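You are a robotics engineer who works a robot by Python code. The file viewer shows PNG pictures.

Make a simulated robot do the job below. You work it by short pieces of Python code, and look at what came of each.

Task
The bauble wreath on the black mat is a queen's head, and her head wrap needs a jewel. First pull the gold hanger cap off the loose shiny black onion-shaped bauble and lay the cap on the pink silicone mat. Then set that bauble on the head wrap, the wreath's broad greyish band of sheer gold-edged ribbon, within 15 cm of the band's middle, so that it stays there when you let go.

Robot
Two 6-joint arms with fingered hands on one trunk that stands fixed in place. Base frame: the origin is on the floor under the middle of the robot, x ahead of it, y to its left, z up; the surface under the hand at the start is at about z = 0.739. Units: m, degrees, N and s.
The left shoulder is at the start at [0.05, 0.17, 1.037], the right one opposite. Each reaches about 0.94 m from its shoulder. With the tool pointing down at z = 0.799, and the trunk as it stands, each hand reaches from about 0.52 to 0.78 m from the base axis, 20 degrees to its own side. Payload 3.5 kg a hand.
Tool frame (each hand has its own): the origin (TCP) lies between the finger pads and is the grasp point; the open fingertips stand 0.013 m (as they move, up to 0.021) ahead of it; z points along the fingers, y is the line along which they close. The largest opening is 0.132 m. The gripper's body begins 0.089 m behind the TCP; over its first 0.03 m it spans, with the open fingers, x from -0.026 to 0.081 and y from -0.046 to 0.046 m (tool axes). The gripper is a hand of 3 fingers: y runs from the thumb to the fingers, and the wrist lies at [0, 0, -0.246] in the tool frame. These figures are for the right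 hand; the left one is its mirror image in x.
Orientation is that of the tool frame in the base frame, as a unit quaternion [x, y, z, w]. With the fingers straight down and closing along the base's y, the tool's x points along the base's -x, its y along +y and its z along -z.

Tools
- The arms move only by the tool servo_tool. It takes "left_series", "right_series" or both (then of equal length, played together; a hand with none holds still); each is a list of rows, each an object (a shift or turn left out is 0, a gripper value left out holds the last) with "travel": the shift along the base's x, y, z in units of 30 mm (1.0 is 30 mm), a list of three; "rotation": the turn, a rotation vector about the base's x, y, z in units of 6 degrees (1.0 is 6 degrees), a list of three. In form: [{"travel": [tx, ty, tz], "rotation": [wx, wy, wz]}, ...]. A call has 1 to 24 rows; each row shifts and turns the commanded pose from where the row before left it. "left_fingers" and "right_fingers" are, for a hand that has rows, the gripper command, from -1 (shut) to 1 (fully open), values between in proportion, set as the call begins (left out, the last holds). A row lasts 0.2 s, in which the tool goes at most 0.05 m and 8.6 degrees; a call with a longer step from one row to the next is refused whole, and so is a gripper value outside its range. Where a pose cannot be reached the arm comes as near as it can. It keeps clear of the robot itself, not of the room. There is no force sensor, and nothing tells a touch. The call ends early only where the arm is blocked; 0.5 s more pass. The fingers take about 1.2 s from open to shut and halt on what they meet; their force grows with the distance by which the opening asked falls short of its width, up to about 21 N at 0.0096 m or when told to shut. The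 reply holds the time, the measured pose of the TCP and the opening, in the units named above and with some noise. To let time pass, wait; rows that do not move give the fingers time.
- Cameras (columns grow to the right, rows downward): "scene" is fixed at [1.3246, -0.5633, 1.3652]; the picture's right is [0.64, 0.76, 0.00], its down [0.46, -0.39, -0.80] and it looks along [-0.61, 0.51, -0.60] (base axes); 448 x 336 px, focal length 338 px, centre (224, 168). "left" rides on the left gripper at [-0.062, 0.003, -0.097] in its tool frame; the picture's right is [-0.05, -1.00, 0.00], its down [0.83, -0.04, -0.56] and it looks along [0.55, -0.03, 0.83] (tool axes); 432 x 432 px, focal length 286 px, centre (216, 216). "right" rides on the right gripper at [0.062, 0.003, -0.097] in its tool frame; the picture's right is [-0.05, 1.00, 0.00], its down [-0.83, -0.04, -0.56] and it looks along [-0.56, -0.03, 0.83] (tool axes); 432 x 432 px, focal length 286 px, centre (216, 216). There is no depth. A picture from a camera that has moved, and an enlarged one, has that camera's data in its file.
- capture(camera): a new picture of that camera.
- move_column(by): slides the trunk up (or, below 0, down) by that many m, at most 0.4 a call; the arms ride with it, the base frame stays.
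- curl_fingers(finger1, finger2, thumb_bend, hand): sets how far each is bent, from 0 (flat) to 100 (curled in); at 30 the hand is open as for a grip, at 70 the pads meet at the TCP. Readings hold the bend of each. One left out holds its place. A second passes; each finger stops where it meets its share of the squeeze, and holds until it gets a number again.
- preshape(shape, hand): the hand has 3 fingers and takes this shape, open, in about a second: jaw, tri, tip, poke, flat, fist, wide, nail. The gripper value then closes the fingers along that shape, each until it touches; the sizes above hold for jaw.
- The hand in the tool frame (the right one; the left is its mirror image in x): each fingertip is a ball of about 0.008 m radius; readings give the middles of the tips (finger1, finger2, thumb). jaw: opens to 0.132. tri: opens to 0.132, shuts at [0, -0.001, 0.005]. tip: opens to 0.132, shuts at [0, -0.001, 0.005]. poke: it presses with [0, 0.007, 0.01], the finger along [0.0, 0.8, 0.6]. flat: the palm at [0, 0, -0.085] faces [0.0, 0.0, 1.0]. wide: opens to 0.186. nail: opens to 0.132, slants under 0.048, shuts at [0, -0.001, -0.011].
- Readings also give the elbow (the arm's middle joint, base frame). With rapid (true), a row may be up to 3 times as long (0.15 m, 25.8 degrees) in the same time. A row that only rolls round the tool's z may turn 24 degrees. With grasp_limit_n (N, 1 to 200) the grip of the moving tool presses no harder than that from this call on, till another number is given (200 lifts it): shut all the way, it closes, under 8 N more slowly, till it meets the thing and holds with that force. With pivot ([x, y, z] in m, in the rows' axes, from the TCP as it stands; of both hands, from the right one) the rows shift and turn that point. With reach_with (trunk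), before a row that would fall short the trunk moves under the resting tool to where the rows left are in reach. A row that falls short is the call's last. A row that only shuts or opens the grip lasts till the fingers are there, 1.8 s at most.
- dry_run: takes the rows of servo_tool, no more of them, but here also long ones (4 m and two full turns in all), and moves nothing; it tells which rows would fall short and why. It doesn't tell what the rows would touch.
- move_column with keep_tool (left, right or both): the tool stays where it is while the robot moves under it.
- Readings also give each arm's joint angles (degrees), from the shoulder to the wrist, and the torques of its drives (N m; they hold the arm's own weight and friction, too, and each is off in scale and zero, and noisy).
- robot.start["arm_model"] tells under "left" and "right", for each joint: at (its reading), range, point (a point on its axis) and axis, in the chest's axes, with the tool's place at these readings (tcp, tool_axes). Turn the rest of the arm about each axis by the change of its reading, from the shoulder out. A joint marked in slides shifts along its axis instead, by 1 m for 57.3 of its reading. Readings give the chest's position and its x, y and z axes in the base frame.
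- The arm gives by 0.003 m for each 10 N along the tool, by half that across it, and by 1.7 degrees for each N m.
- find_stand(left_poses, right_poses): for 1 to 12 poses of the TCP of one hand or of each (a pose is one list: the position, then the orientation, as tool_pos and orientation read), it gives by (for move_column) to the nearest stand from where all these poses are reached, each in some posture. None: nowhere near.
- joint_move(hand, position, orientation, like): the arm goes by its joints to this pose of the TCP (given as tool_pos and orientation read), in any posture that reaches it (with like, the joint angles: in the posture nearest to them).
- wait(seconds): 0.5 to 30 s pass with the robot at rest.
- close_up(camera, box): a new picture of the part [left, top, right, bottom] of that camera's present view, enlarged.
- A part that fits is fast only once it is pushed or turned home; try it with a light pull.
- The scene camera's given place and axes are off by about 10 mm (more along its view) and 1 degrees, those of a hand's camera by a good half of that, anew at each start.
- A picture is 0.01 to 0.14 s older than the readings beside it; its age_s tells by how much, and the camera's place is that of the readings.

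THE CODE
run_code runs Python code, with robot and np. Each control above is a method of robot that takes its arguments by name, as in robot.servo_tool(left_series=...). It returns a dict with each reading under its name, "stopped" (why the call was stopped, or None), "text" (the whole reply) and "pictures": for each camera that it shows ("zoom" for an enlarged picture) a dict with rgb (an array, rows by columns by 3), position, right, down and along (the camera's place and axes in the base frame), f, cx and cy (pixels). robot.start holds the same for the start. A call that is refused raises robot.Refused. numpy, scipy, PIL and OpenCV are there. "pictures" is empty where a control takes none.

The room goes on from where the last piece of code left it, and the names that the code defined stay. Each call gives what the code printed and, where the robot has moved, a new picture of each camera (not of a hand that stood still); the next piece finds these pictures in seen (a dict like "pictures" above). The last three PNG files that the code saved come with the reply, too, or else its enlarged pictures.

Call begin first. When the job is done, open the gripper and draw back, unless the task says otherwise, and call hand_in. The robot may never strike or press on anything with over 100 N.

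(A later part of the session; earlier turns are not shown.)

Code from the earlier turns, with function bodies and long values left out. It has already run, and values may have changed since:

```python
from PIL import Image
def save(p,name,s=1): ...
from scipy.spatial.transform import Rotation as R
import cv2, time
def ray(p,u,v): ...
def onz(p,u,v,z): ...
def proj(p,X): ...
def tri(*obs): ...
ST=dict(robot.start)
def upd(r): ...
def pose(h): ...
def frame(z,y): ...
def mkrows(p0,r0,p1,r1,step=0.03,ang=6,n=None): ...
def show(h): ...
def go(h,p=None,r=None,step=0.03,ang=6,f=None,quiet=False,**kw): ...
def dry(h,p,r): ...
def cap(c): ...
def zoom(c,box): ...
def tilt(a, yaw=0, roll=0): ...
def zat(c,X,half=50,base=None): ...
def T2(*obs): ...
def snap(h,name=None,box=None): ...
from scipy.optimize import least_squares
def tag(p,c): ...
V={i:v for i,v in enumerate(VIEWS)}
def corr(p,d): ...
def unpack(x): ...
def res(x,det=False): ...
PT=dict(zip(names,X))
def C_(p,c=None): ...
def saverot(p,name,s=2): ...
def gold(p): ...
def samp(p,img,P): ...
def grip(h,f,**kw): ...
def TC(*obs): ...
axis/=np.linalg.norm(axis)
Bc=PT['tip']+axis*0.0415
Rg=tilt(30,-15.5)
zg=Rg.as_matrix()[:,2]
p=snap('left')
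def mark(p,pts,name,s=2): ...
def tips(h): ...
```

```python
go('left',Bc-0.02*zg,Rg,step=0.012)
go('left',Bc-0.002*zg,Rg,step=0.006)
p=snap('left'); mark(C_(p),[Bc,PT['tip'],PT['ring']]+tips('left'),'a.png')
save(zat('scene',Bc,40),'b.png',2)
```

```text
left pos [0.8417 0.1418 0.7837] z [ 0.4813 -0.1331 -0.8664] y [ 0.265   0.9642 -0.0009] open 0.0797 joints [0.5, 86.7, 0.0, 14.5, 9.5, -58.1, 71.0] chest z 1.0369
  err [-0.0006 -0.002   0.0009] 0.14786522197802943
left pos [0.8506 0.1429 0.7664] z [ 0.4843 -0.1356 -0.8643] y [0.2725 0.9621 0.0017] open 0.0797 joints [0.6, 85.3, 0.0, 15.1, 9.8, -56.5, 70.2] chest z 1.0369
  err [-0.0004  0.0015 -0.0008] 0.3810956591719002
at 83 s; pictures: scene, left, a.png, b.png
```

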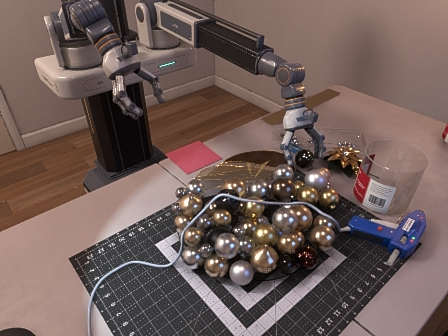

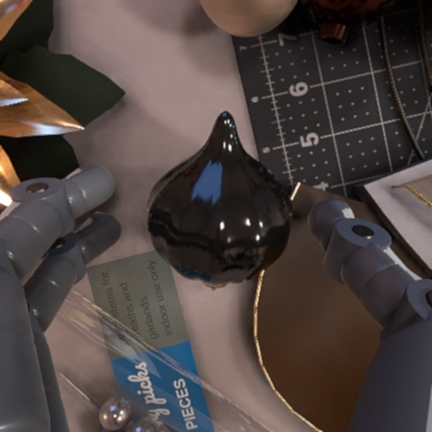

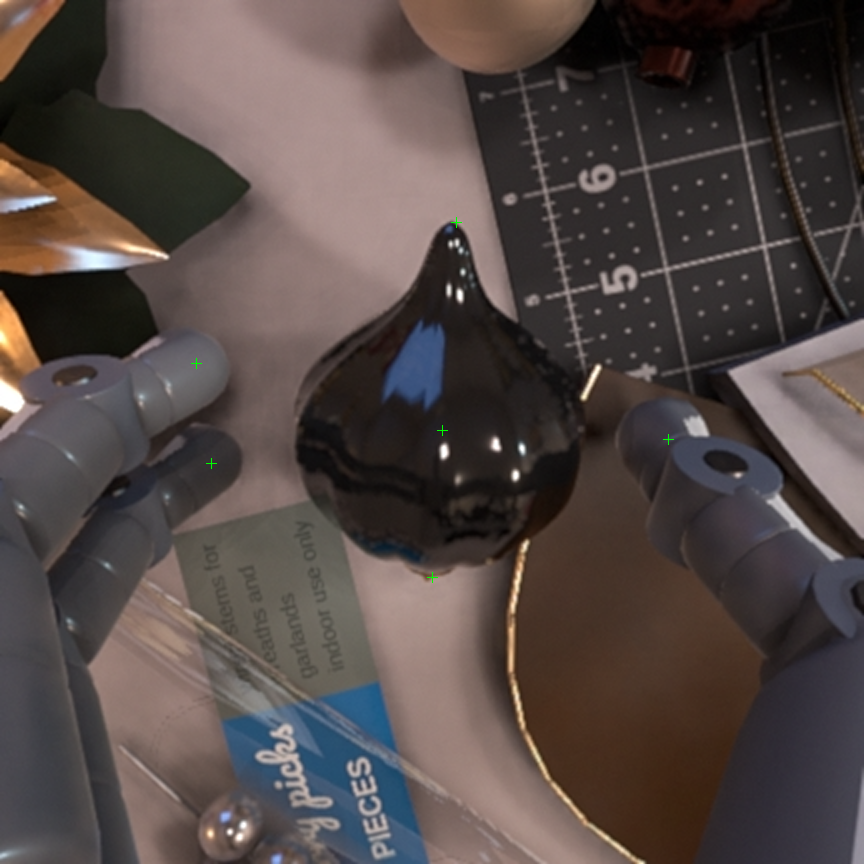

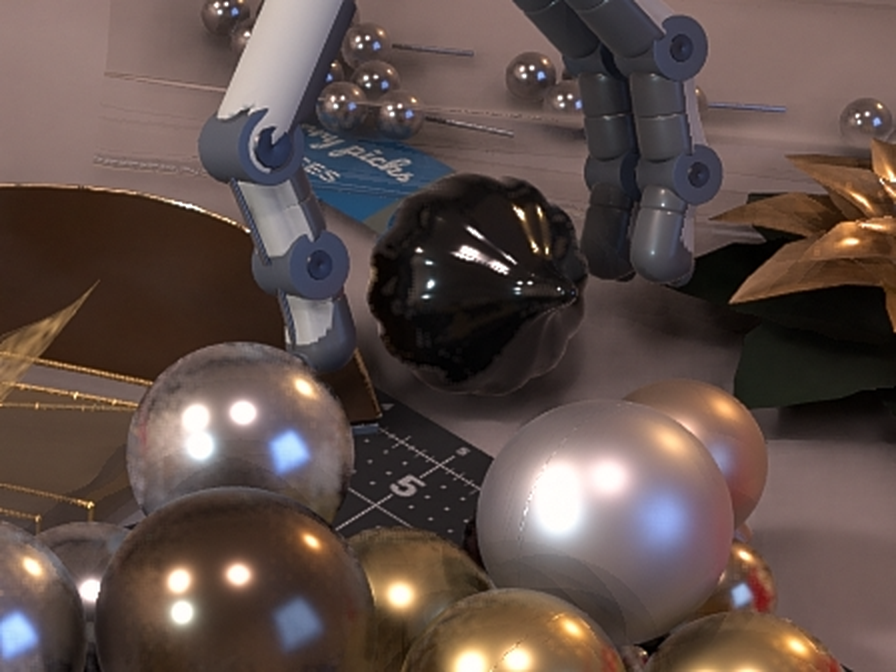

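```python
go('left',Bc-0.002*zg,Rg,step=0.006)
grip('left',-1,grasp_limit_n=6)
upd(robot.wait(seconds=0.7)); print(ST['left_opening'],ST['left_fingertips'])
p=snap('left'); mark(C_(p),[Bc,PT['tip'],PT['ring']]+tips('left'),'a.png')
save(zat('scene',Bc,40),'b.png',2)
```

```text
left pos [0.8512 0.1413 0.7678] z [ 0.4843 -0.1356 -0.8643] y [0.2725 0.9621 0.0017] open 0.0797 joints [0.4, 85.4, 0.0, 15.1, 9.7, -56.5, 70.5] chest z 1.0369
  err [ 0.0002 -0.0001  0.0006] 0.3810956591719002
left -1 open 0.0511 bend [55.0, 56.0, 54.0] tips [[-0.0124, 0.0336, 0.0054], [0.0121, 0.0321, 0.0048], [0.0004, -0.0351, 0.0041]]
0.0503 [[-0.013, 0.0332, 0.0046], [0.0117, 0.0306, 0.0045], [0.0004, -0.0351, 0.0041]]
at 86 s; pictures: scene, left, a.png, b.png
```

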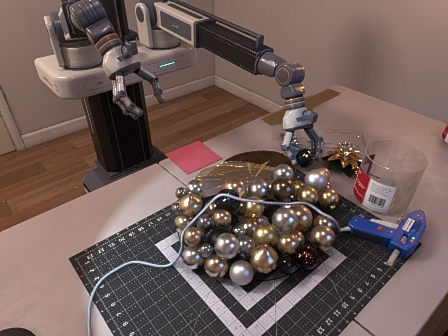

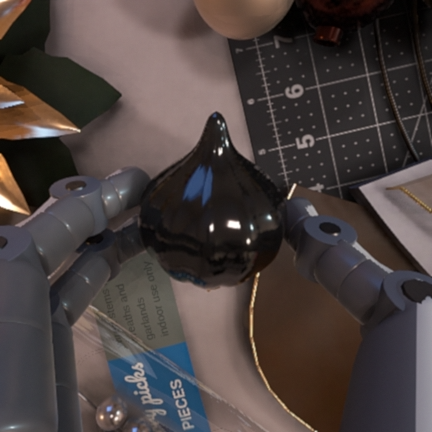

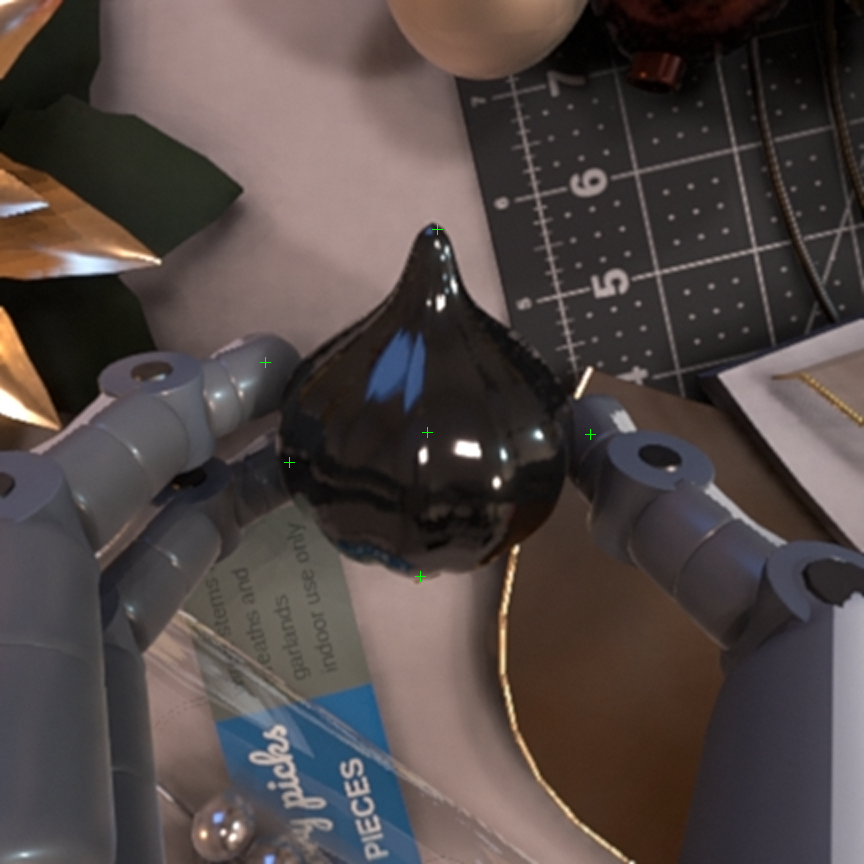

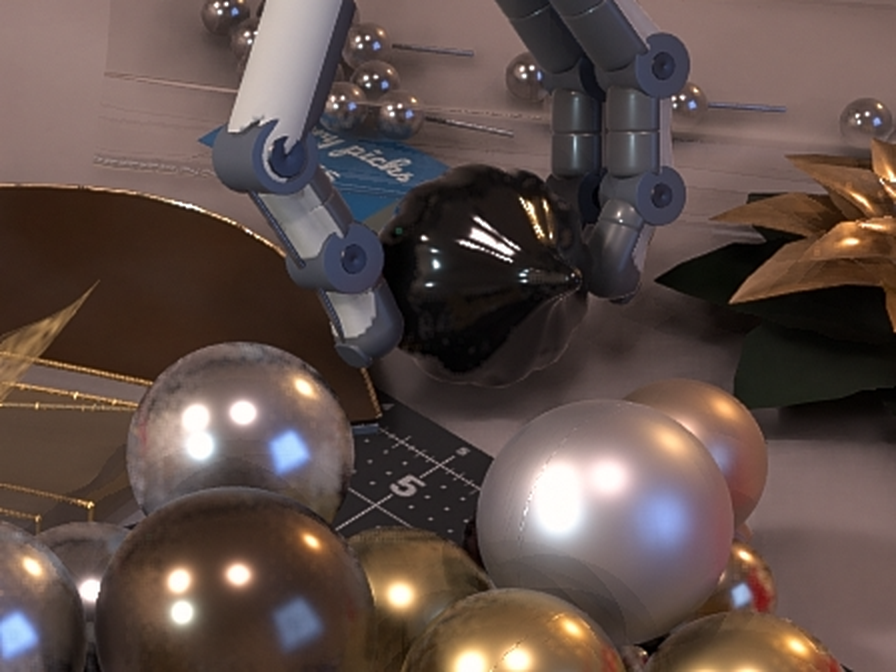

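```python
grip('left',-1,grasp_limit_n=9)
p0,_=pose('left')
go('left',p0+[-0.003,0,0.03],Rg,step=0.008)
save(snap('left'),'a.png',2); print(ST['left_opening'],ST['left_fingertips'])
go('left',p0+[-0.04,0,0.11],Rg,step=0.02)
save(snap('left'),'b.png',2); print(ST['left_opening'],ST['left_fingertips'])
```

```text
left -1 open 0.0488 bend [55.0, 56.0, 55.0] tips [[-0.013, 0.0332, 0.0046], [0.0117, 0.0306, 0.0045], [0.0003, -0.0336, 0.0045]]
left pos [0.8485 0.1414 0.798 ] z [ 0.483  -0.1333 -0.8654] y [ 0.265   0.9643 -0.0007] open 0.0489 joints [0.4, 87.9, 0.0, 14.8, 9.1, -59.0, 71.6] chest z 1.0369
  err [0.0003 0.0002 0.0004] 0.15716569661448557
0.0489 [[-0.013, 0.0332, 0.0046], [0.0117, 0.0306, 0.0045], [0.0003, -0.0336, 0.0045]]
left pos [0.8119 0.1408 0.8771] z [ 0.483  -0.1333 -0.8654] y [ 0.265   0.9643 -0.0007] open 0.0489 joints [0.3, 94.9, 0.0, 12.8, 8.6, -65.8, 72.9] chest z 1.0369
  err [ 0.0007 -0.0004 -0.0005] 0.15716569661448557
0.0489 [[-0.013, 0.0332, 0.0046], [0.0117, 0.0306, 0.0045], [0.0003, -0.0336, 0.0045]]
at 90 s; pictures: scene, left, a.png, b.png
```

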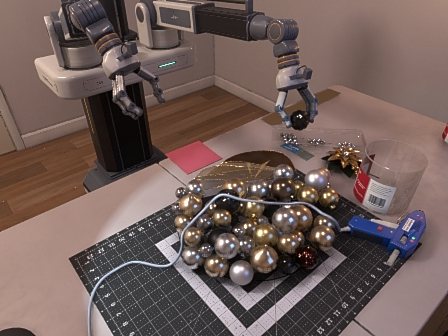

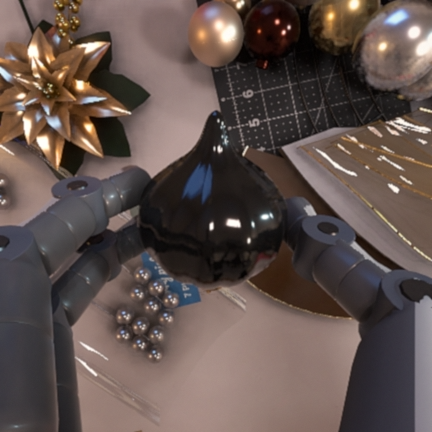

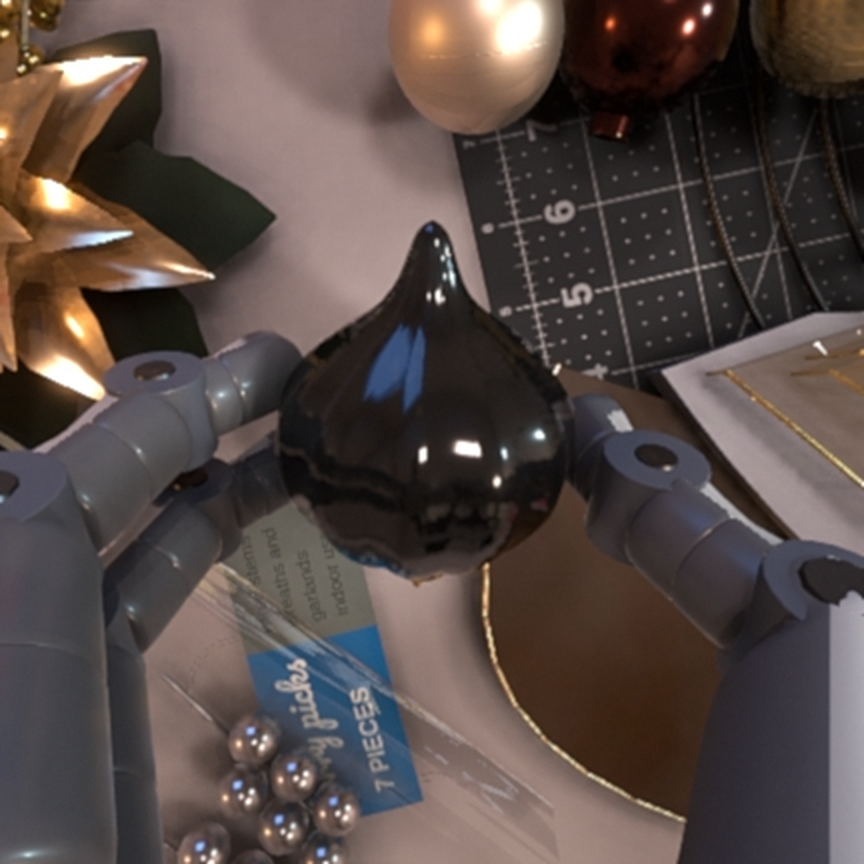

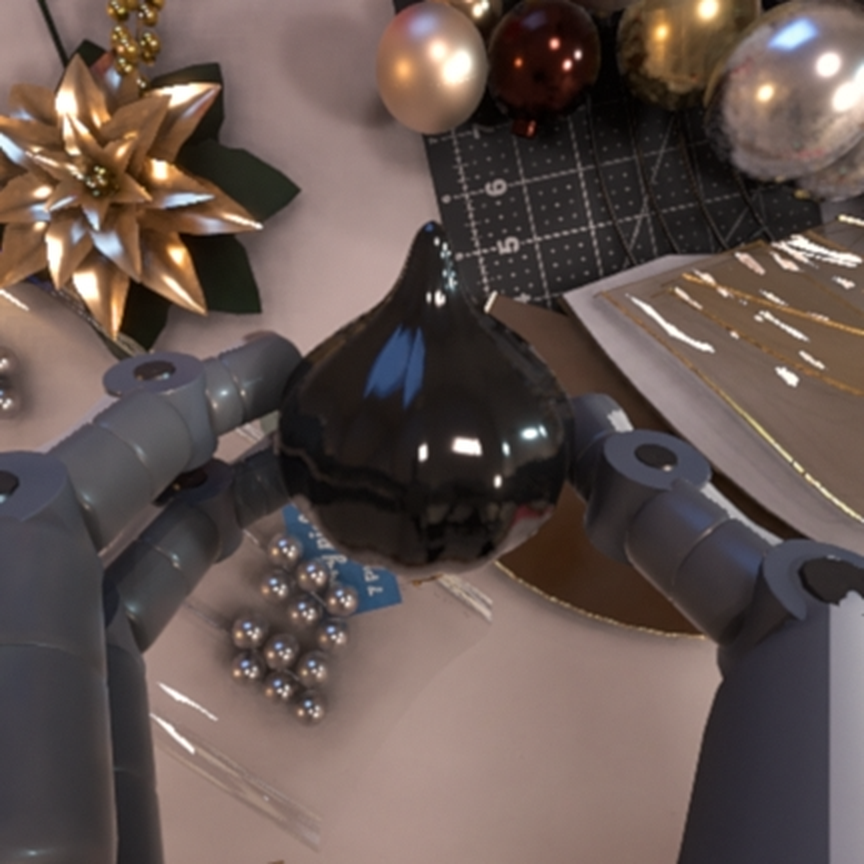

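```python
AM=robot.start['arm_model']
def fk(h,q,cz=None):
    m=AM[h];T=np.eye(4)
    for i in range(7):
        d=q[i]-m['at'][i];a=np.array(m['axis'][i],float)
        if not a.any(): continue
        a/=np.linalg.norm(a);Ti=np.eye(4)
        if m['slides'][i]: Ti[:3,3]=a*d/57.3
        else:
            Rm=R.from_rotvec(a*np.radians(d)).as_matrix();p=np.array(m['point'][i]);Ti[:3,:3]=Rm;Ti[:3,3]=p-Rm@p
        T=T@Ti
    ch=np.array(ST['chest position'],float)
    if cz is not None: ch[2]=cz
    return T[:3,:3]@m['tcp']+T[:3,3]+ch, R.from_matrix(T[:3,:3]@np.array(m['tool_axes']).T)
def ik(h,p,r,q0=None,cz=None):
    q0=np.array(ST[h+'_joint angles'] if q0 is None else q0,float);idx=[0,1,3,4,5,6]
    def f(x):
        q=q0.copy();q[idx]=x;pp,rr=fk(h,q,cz);return np.r_[(pp-p)*5,(rr*r.inv()).as_rotvec()]
    s=least_squares(f,q0[idx]);q=q0.copy();q[idx]=s.x;return q
def path(h,poses,cz=None,q=None,start=None):
    p0,r0=pose(h) if start is None else start;qs=[]
    for p1,r1 in poses:
        rv=(r1*r0.inv()).as_rotvec()
        for t in np.linspace(0,1,7)[1:]:
            q=ik(h,p0+(np.array(p1)-p0)*t,R.from_rotvec(rv*t)*r0,q,cz);qs.append(q)
        p0,r0=np.array(p1),r1
    qs=np.array(qs);return qs
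print(fk('left',ST['left_joint angles'])[0],pose('left')[0])
def frame_zx(z,x):
    z=np.array(z,float);z/=np.linalg.norm(z);x=np.array(x,float);x-=z*(x@z);x/=np.linalg.norm(x)
    return R.from_matrix(np.c_[x,np.cross(z,x),z])
P=np.array([0.63,-0.04,0.85])
for el in (0,15,30):
  for az in (-110,-125,-140):
    for ph in (15,35):
        a=np.array([np.cos(np.radians(el))*np.cos(np.radians(az)),np.cos(np.radians(el))*np.sin(np.radians(az)),np.sin(np.radians(el))])
        dn=np.array([0,0,-1.])+a*a[2];dn/=np.linalg.norm(dn);fw=np.cross(a,dn)
        zl=dn*np.cos(np.radians(ph))+fw*np.sin(np.radians(ph))
        Rl=frame_zx(zl,a);Rr=frame_zx(-a,[0,0,1])
        ql=path('left',[(P,Rl)]);qr=path('right',[(P+a*0.04,Rr)])
        print(el,az,ph,np.round(zl,2),np.round(ql[-1],0),np.round(qr[-1],0))
```

```text
[0.8117 0.1399 0.8806] [0.8119 0.1408 0.8771]
0 -110 15 [ 0.24 -0.09 -0.97] [-20.  95.   0.   8.   0. -80. 180.] [ 16.  69.   0.   7.  91. -86. -21.]
0 -110 35 [ 0.54 -0.2  -0.82] [-20.  92.   0.   3.   0. -57. 180.] [ 16.  69.   0.   7.  91. -86. -21.]
0 -125 15 [ 0.21 -0.15 -0.97] [-18.  95.   0.   8.   4. -81. 163.] [ 14.  66.   0.   3.  99. -71. -25.]
0 -125 35 [ 0.47 -0.33 -0.82] [-15.  92.   0.   4.  13. -59. 157.] [ 14.  66.   0.   3.  99. -71. -25.]
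0 -140 15 [ 0.17 -0.2  -0.97] [-17.  95.   0.   8.   8. -83. 146.] [  8.  63.   0.  -1. 112. -54. -35.]
0 -140 35 [ 0.37 -0.44 -0.82] [-12.  92.   0.   5.  23. -65. 137.] [  8.  63.   0.  -1. 112. -54. -35.]
15 -110 15 [ 0.16 -0.32 -0.93] [-14.  94.   0.   8.  16. -81. 175.] [ 15.  77.   0.   5.  76. -82. -11.]
15 -110 35 [ 0.47 -0.4  -0.79] [-14.  91.   0.   3.  19. -58. 173.] [ 15.  77.   0.   5.  76. -82. -11.]
15 -125 15 [ 0.07 -0.35 -0.93] [-12.  94.   0.   9.  19. -86. 159.] [ 13.  75.   0.   2.  80. -65. -10.]
15 -125 35 [ 0.35 -0.5  -0.79] [-10.  91.   0.   5.  29. -65. 153.] [ 13.  75.   0.   2.  80. -65. -10.]
15 -140 15 [-0.03 -0.36 -0.93] [-12.  94.   0.  10.  21. -91. 145.] [  7.  73.   0.  -2.  86. -45.  -9.]
15 -140 35 [ 0.21 -0.58 -0.79] [ -7.  91.   0.   6.  34. -75. 137.] [  7.  73.   0.  -2.  86. -45.  -9.]
30 -110 15 [ 0.08 -0.54 -0.84] [ -8.  92.   0.   8.  32. -83. 170.] [ 12.  85.   0.   5.  60. -80.  -0.]
30 -110 35 [ 0.4  -0.58 -0.71] [ -8.  88.   0.   4.  37. -60. 167.] [ 12.  85.   0.   5.  60. -80.  -0.]
30 -125 15 [-0.07 -0.54 -0.84] [ -7.  92.   0.  10.  33. -91. 157.] [  9.  84.   0.   1.  59. -65.   8.]
30 -125 35 [ 0.23 -0.66 -0.71] [ -5.  89.   0.   6.  42. -72. 152.] [  9.  84.   0.   1.  59. -65.   8.]
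30 -140 15 [-0.2  -0.51 -0.84] [ -8.  92.   0.  12.  33. -99. 145.] [  4.  83.   0.  -2.  55. -48.  20.]
30 -140 35 [ 0.05 -0.7  -0.71] [ -4.  89.   0.   8.  45. -83. 140.] [  4.  83.   0.  -2.  55. -48.  20.]
at 90 s; pictures: none, as the robot has not moved
```

```python
el,az,ph=20,-120,30
a=np.array([np.cos(np.radians(el))*np.cos(np.radians(az)),np.cos(np.radians(el))*np.sin(np.radians(az)),np.sin(np.radians(el))])
dn=np.array([0,0,-1.])+a*a[2];dn/=np.linalg.norm(dn);fw=np.cross(a,dn)
zl=dn*np.cos(np.radians(ph))+fw*np.sin(np.radians(ph))
Rl=frame_zx(zl,a);Rr=frame_zx(-a,[0,0,1]);P=np.array([0.66,-0.03,0.86])
print(np.round(path('left',[([0.70,0.08,0.89],Rl),(P,Rl)]),0))
print(np.round(path('right',[(P+a*0.18,Rr),(P+a*0.10,Rr)]),0))
go('right',P+a*0.19,Rr,f=-0.3)
go('left',[0.70,0.08,0.89],Rl,step=0.02,ang=5)
go('left',P,Rl,step=0.02)
go('right',P+a*0.10,Rr,step=0.02)
save(snap('right'),'a.png',2)
```

```text
[[  0.  95.   0.  13.  11. -71.  86.]
 [  1.  96.   0.  12.  14. -74. 100.]
 [  1.  96.   0.  12.  18. -77. 112.]
 [  2.  96.   0.  11.  23. -79. 125.]
 [  3.  96.   0.  10.  27. -80. 138.]
 [  3.  95.   0.   9.  32. -80. 150.]
 [  2.  95.   0.   9.  32. -78. 152.]
 [ -0.  94.   0.   8.  31. -77. 153.]
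 [ -2.  94.   0.   8.  31. -76. 155.]
 [ -4.  93.   0.   8.  30. -74. 156.]
 [ -6.  93.   0.   7.  30. -73. 157.]
 [ -8.  92.   0.   7.  29. -71. 159.]]
[[ 16. 103.   0.   1.  29. -69.  51.]
 [ 19. 100.   0.   0.  40. -69.  38.]
 [ 22.  97.   0.   0.  49. -71.  27.]
 [ 24.  93.   0.   1.  58. -75.  16.]
 [ 26.  89.   0.   1.  65. -80.   6.]
 [ 27.  86.   0.   2.  70. -86.  -3.]
 [ 25.  85.   0.   2.  70. -84.  -3.]
 [ 24.  85.   0.   2.  70. -82.  -3.]
 [ 22.  84.   0.   3.  71. -81.  -3.]
 [ 21.  84.   0.   3.  71. -79.  -3.]
 [ 19.  83.   0.   3.  71. -77.  -3.]
 [ 18.  83.   0.   3.  71. -76.  -3.]]
right pos [ 0.5712 -0.1845  0.9245] z [ 0.4734  0.8125 -0.3402] y [ 0.8649 -0.5019  0.005 ] open 0.0455 joints [28.0, 86.5, 0.0, 2.1, 70.4, -86.7, -2.9] chest z 1.0369
  err [ 0.0005  0.0001 -0.0005] 0.3327099504138802
left pos [0.6989 0.0804 0.8899] z [ 0.2826 -0.5109 -0.8119] y [-0.8358  0.2842 -0.4697] open 0.049 joints [3.6, 95.3, 0.0, 9.3, 32.5, -80.1, 150.3] chest z 1.0369
  err [-0.0011  0.0004 -0.0001] 0.30586406556499557
left pos [ 0.6591 -0.0317  0.8605] z [ 0.2834 -0.5101 -0.8121] y [-0.8342  0.2867 -0.4712] open 0.049 joints [-7.9, 92.6, 0.0, 7.1, 29.5, -71.8, 158.9] chest z 1.0369
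  err [-0.0009 -0.0017  0.0005] 0.2842032463236934
right pos [ 0.6125 -0.1098  0.8942] z [ 0.4689  0.8159 -0.3383] y [ 0.8671 -0.4981  0.0006] open 0.0455 joints [17.6, 83.0, 0.0, 2.9, 71.2, -76.1, -2.6] chest z 1.0369
  err [-0.0005  0.0016 -0.    ] 0.26155095661681066
at 99 s; pictures: scene, right, left, a.png
```

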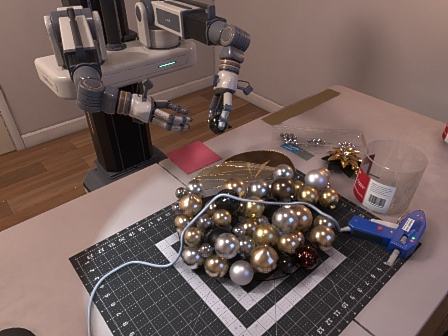

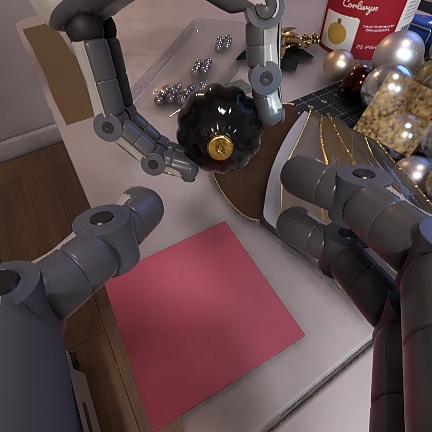

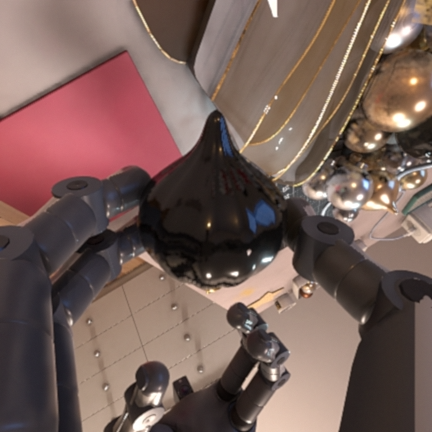

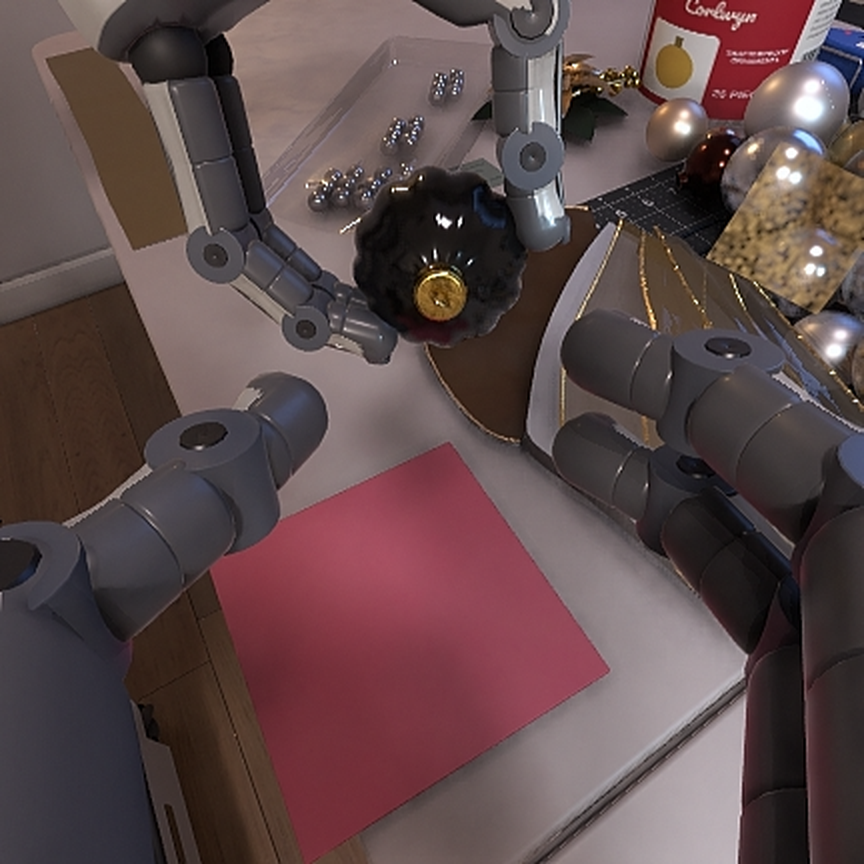

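```python
Mr=Rr.as_matrix()
def zc(h,X,half=45):
    b=tag(cap(h),h); uv=proj(C_(b),X); H,W=b['rgb'].shape[:2]
    hx=half; hy=half*H/W
    u=np.clip(uv[0],hx,W-hx); v=np.clip(uv[1],hy,H-hy)
    return tag(zoom(h,[u-hx,v-hy,u+hx,v+hy]),h)
pl,rl=pose('left')
capX=pl+rl.apply([0.034,0,-0.003])
K1=zc('right',capX,50); save(K1,'a.png',2)
Rs=R.from_rotvec(Mr[:,0]*np.radians(25))*Rr
go('right',capX+Rs.apply([0,0,-0.06]),Rs,step=0.015,ang=4); K2=zc('right',capX,55); save(K2,'b.png',2)
Rs=R.from_rotvec(Mr[:,0]*np.radians(-25))*Rr
print(np.round(path('right',[(capX+Rs.apply([0,0,-0.06]),Rs)]),0)[-1])
go('right',capX+Rr.apply([0,0,-0.065]),Rr,step=0.015,ang=4)
go('right',capX+Rs.apply([0,0,-0.06]),Rs,step=0.015,ang=4); K3=zc('right',capX,55); save(K3,'c.png',2)
```

```text
right pos [ 0.6369 -0.1166  0.8947] z [ 0.0556  0.9498 -0.3078] y [ 0.9832 -0.1058 -0.1488] open 0.0455 joints [17.4, 83.7, 0.0, 10.5, 70.2, -101.2, -1.5] chest z 1.0369
  err [-0.0008 -0.0024  0.0012] 0.32826498720771036
[  8.  79.   0.  -4.  75. -41.  -5.]
right pos [ 0.6109 -0.1093  0.8974] z [ 0.4703  0.8113 -0.3474] y [ 0.8653 -0.5013  0.0006] open 0.0455 joints [17.3, 83.5, 0.0, 2.8, 70.5, -75.8, -1.9] chest z 1.0369
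  err [0.0001 0.0009 0.0002] 0.34209406248754354
right pos [ 0.6061 -0.1009  0.8957] z [ 0.6033  0.7199 -0.3432] y [ 0.778  -0.6259  0.0548] open 0.0455 joints [15.0, 82.4, 0.0, 0.3, 71.3, -63.9, -2.1] chest z 1.0369
  err [ 0.0123 -0.0121  0.0022] 15.647963042055894
at 104 s; pictures: scene, right, a.png, b.png, c.png
```

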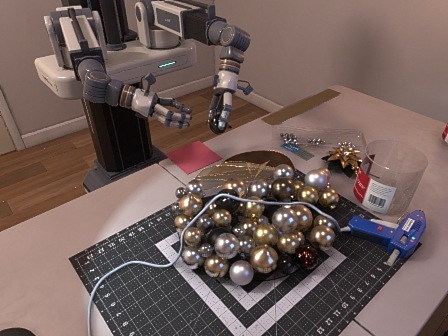

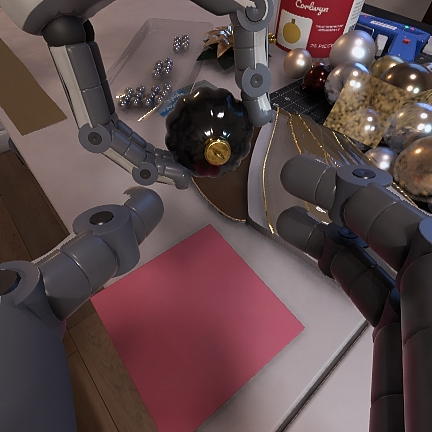

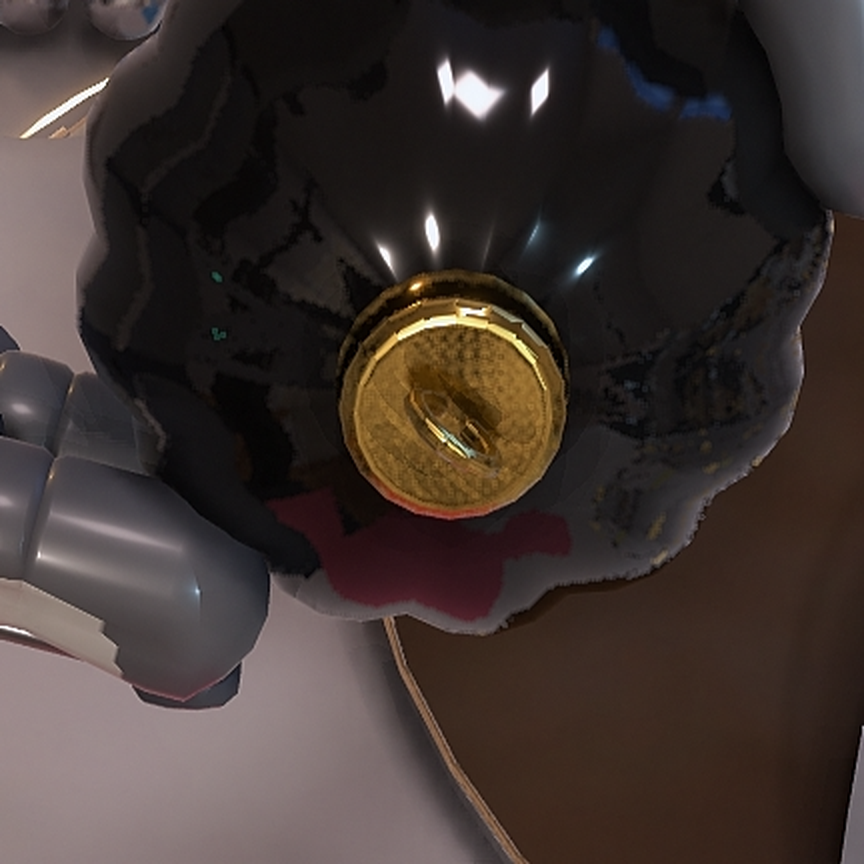

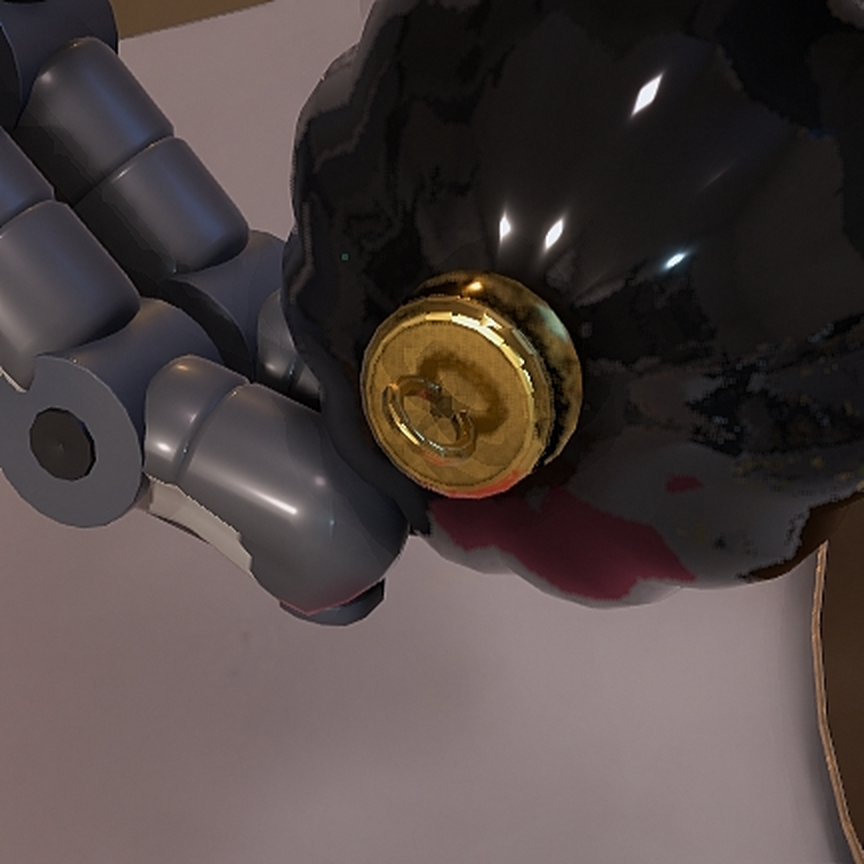

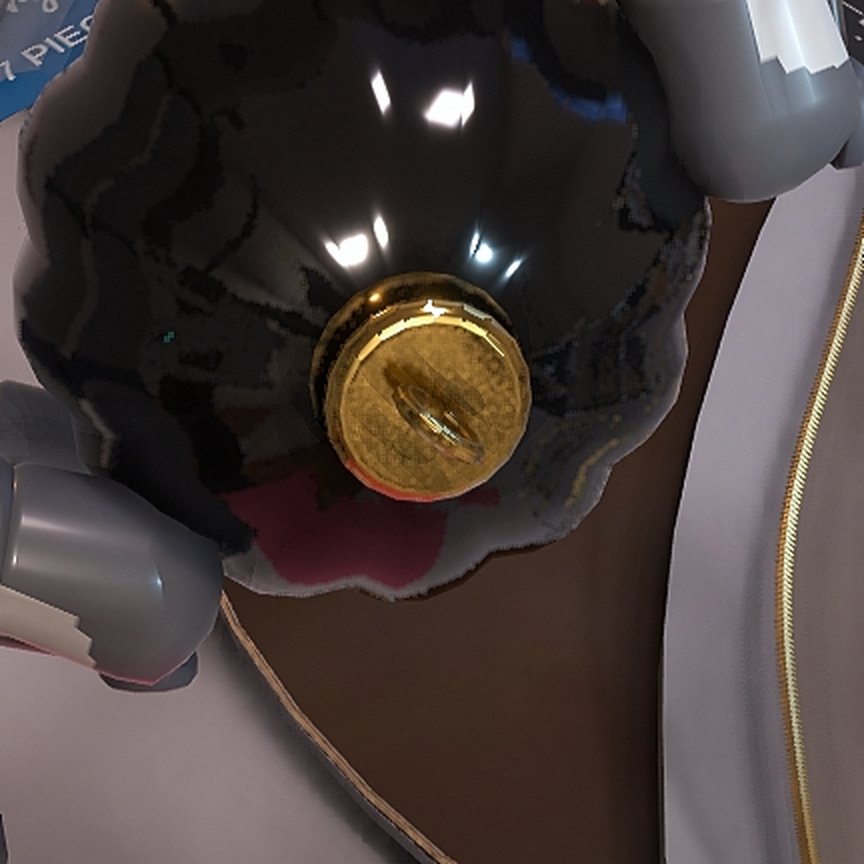

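```python
top,e=TC((K1,453,414),(K2,452,403),(K3,430,405));print('top',top,e, rl.inv().apply(top-pl))
rg,e=TC((K1,450,437),(K2,418,425),(K3,435,427));print('ring',rg,e, rl.inv().apply(rg-pl))
print('cap dia',[w/2/K['f']*np.linalg.norm(top-C_(K)['position']) for K,w in((K1,226),(K2,205),(K3,205))])
for K,uv in ((K1,(455,262)),(K3,(363,255))):
    o,d=ray(C_(K),uv[0]/2,uv[1]/2); t=((pl-o)@rl.apply([1,0,0]))/(d@rl.apply([1,0,0])); print('body',rl.inv().apply(o+t*d-pl))
go('right',capX+Rr.apply([0,0,-0.04]),Rr,step=0.012,ang=4)
KS=zc('scene',capX,38); mark(C_(KS),[top,rg]+tips('right')+tips('left'),'a.png')
K4=zc('right',top,90); mark(C_(K4),[top,rg]+tips('right')+tips('left'),'b.png')
```

```text
top [ 0.6432 -0.0554  0.875 ] [0.0008763183506228574, 0.0004814906279359767, 0.0004662692974412074] [ 0.0316 -0.0011 -0.0034]
ring [ 0.6406 -0.0593  0.877 ] [0.0009580903461258143, 0.0004192091908066044, 0.0005885509207427759] [ 0.0367 -0.001  -0.0038]
cap dia [np.float64(0.015553258303193073), np.float64(0.015378761128476038), np.float64(0.015302163523928347)]
body [ 0.     -0.0017 -0.003 ]
body [-0.     -0.0008 -0.0052]
right pos [ 0.6231 -0.0909  0.8871] z [ 0.4797  0.809  -0.3397] y [ 0.8611 -0.5084  0.0051] open 0.0455 joints [14.8, 82.2, 0.0, 3.1, 71.5, -72.6, -2.5] chest z 1.0369
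  err [ 0.0006 -0.0011 -0.0015] 0.6483921248991846
at 105 s; pictures: scene, right, a.png, b.png
```

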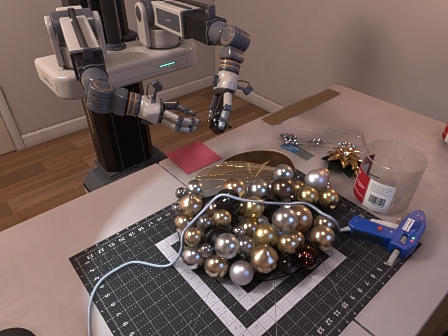

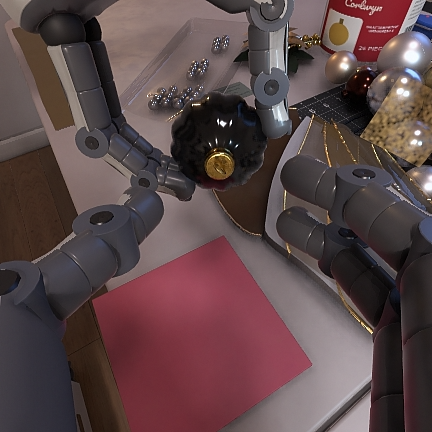

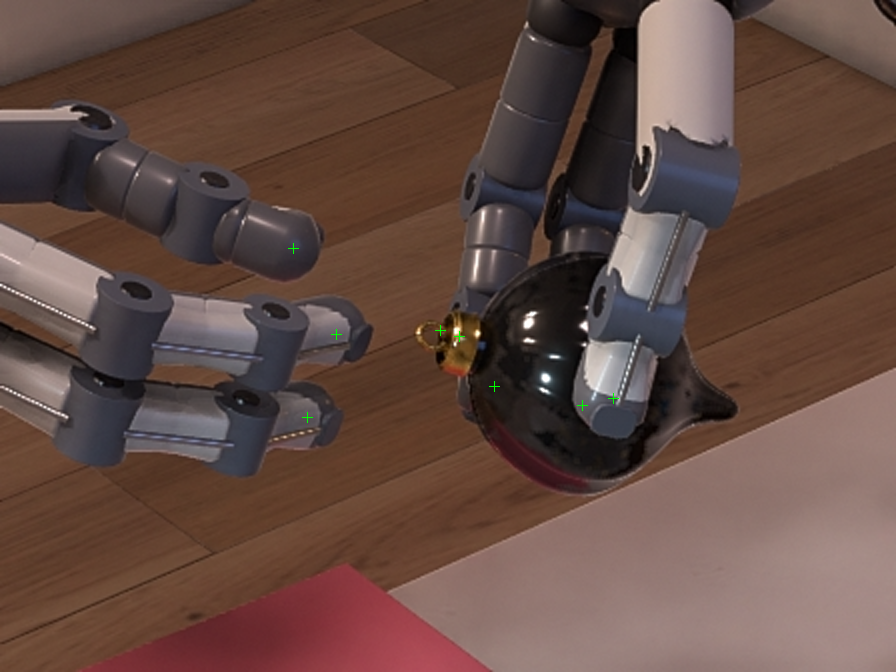

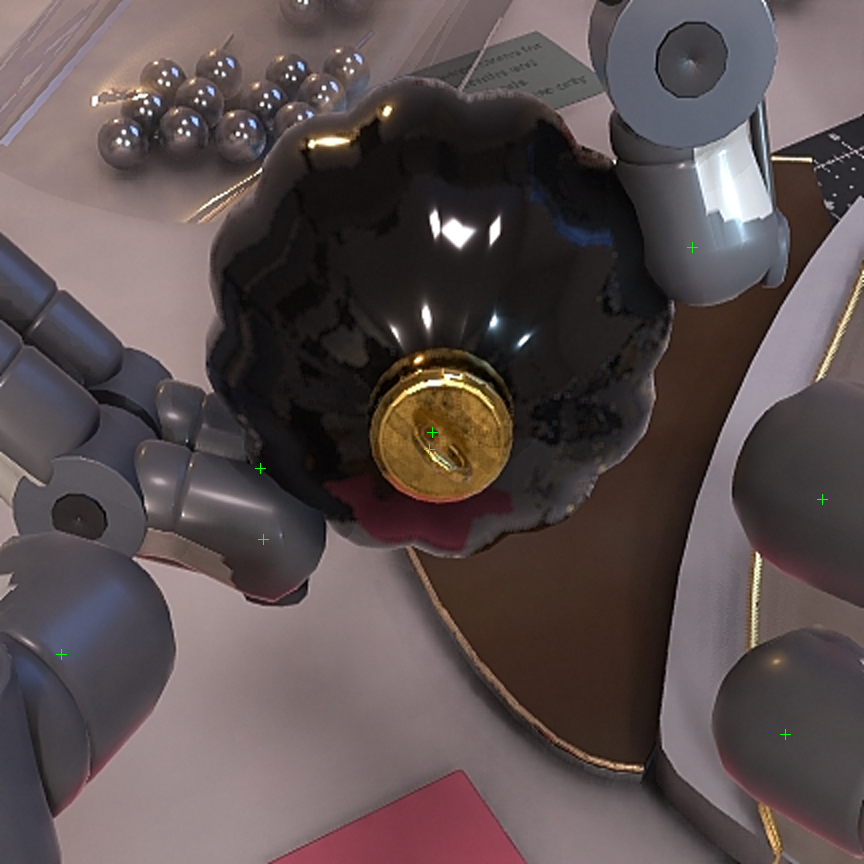

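```python
top2,e=TC((K4,442,438),(KS,443,341));print(top2,e,rl.inv().apply(top2-pl))
# keep on the hand camera's ray
o,d=ray(C_(K4),221,219); top2=o+d*((top2-o)@d); print(top2,rl.inv().apply(top2-pl))
tipS=TC((KS,738,409),(tag(cap('left'),'left'),432,221)); print('tip',tipS, rl.inv().apply(tipS[0]-pl))
pr,rr=pose('right'); print('in right tool',rr.inv().apply(top2-pr))
goal=top2-Rr.apply([0,0.0023,0.003]); print(goal)
grip('right',-0.55)
go('right',goal+a*0.012,Rr,step=0.008)
KS=zc('scene',capX,38); mark(C_(KS),[top2]+tips('right'),'a.png')
K5=zc('right',top2,90); mark(C_(K5),[top2]+tips('right'),'b.png')
```

```text
[ 0.6427 -0.0591  0.8759] [0.0010993738961666327, 0.001099373896166813] [ 0.0352 -0.0021 -0.0024]
[ 0.6428 -0.0583  0.8766] [ 0.0348 -0.0023 -0.0034]
tip (array([0.6783, 0.0065, 0.846 ]), [0.0018399330619534712, 0.0018399330619536314]) [-0.0451  0.0016 -0.0012]
in right tool [0.0031 0.0003 0.0393]
[ 0.6394 -0.0596  0.8777]
right -0.55 open 0.0304 bend [61.0, 61.0, 61.0] tips [[0.0122, 0.0228, 0.0051], [-0.0125, 0.023, 0.0055], [-0.0001, -0.0231, 0.0043]]
right pos [ 0.6341 -0.0698  0.8819] z [ 0.4684  0.815  -0.341 ] y [ 0.866  -0.5001 -0.0056] open 0.0315 joints [12.0, 81.7, 0.0, 3.6, 71.8, -70.5, -1.8] chest z 1.0369
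  err [ 0.0004 -0.0004  0.0001] 0.3293507533639497
at 107 s; pictures: scene, right, a.png, b.png
```

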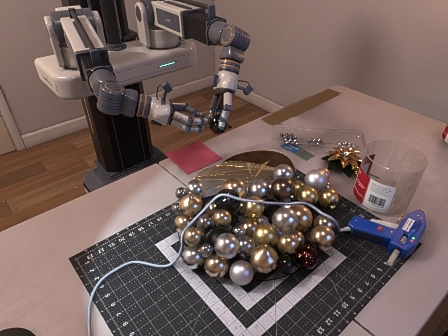

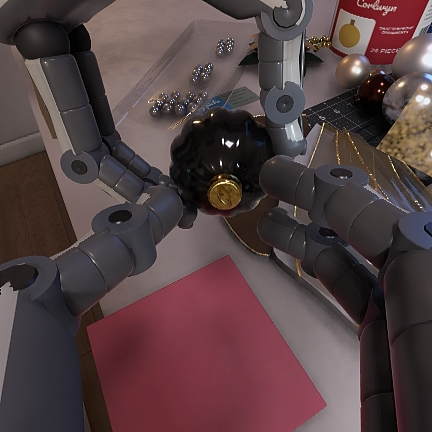

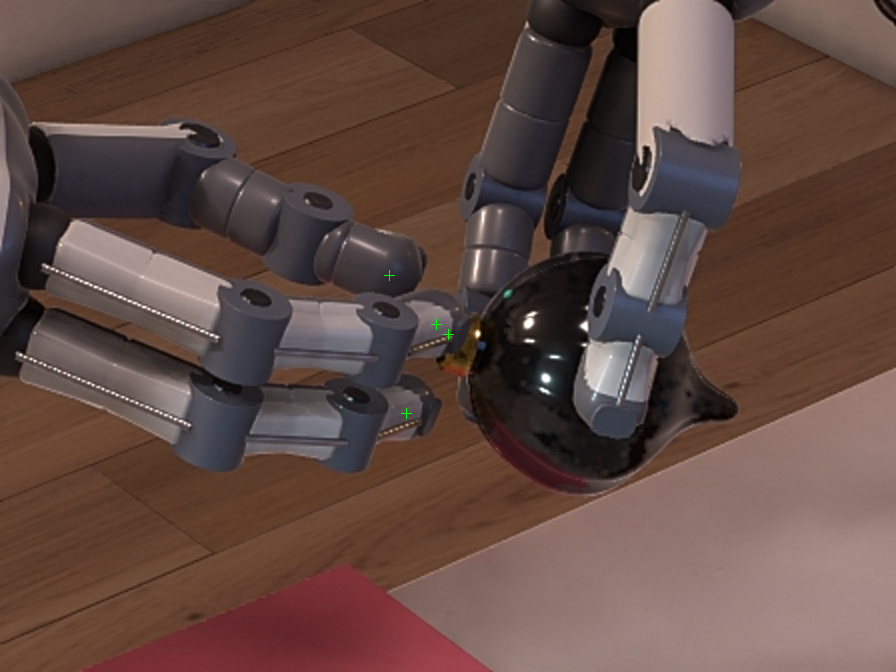

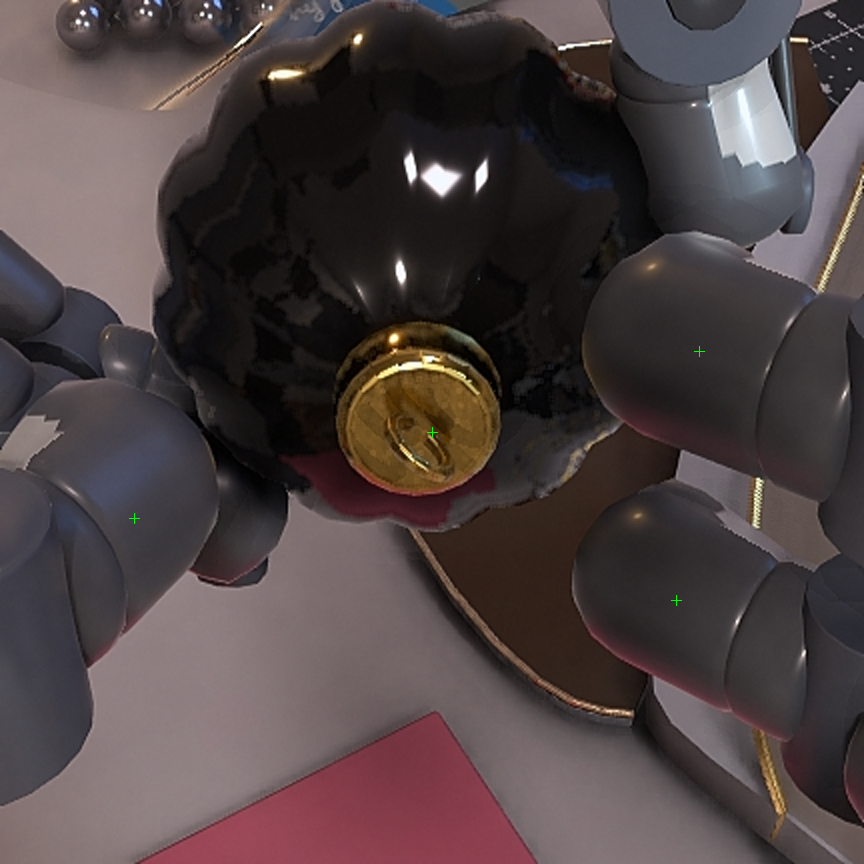

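```python
goal2=goal+Rr.apply([-0.002,0,0])
go('right',goal2,Rr,step=0.004)
KS=zc('scene',capX,38); mark(C_(KS),[top2]+tips('right'),'a.png')
K6=zc('right',top2,90); mark(C_(K6),[top2]+tips('right'),'b.png')
LL=tag(zoom('left',[120,200,320,400]),'left'); mark(C_(LL),[top2]+tips('right'),'c.png')
show('left')
```

```text
right pos [ 0.6378 -0.0595  0.8758] z [ 0.4618  0.8181 -0.3428] y [ 0.8716 -0.4902  0.0044] open 0.0315 joints [10.8, 81.1, 0.0, 3.9, 71.9, -69.4, -2.6] chest z 1.0369
  err [-0.0012  0.0007  0.    ] 0.6963589797364208
left pos [ 0.6584 -0.0312  0.861 ] z [ 0.2833 -0.5061 -0.8146] y [-0.8318  0.2931 -0.4713] open 0.049 joints [-8.0, 92.7, 0.0, 7.1, 29.1, -71.7, 158.9] chest z 1.0369
at 108 s; pictures: scene, right, a.png, b.png, c.png
```

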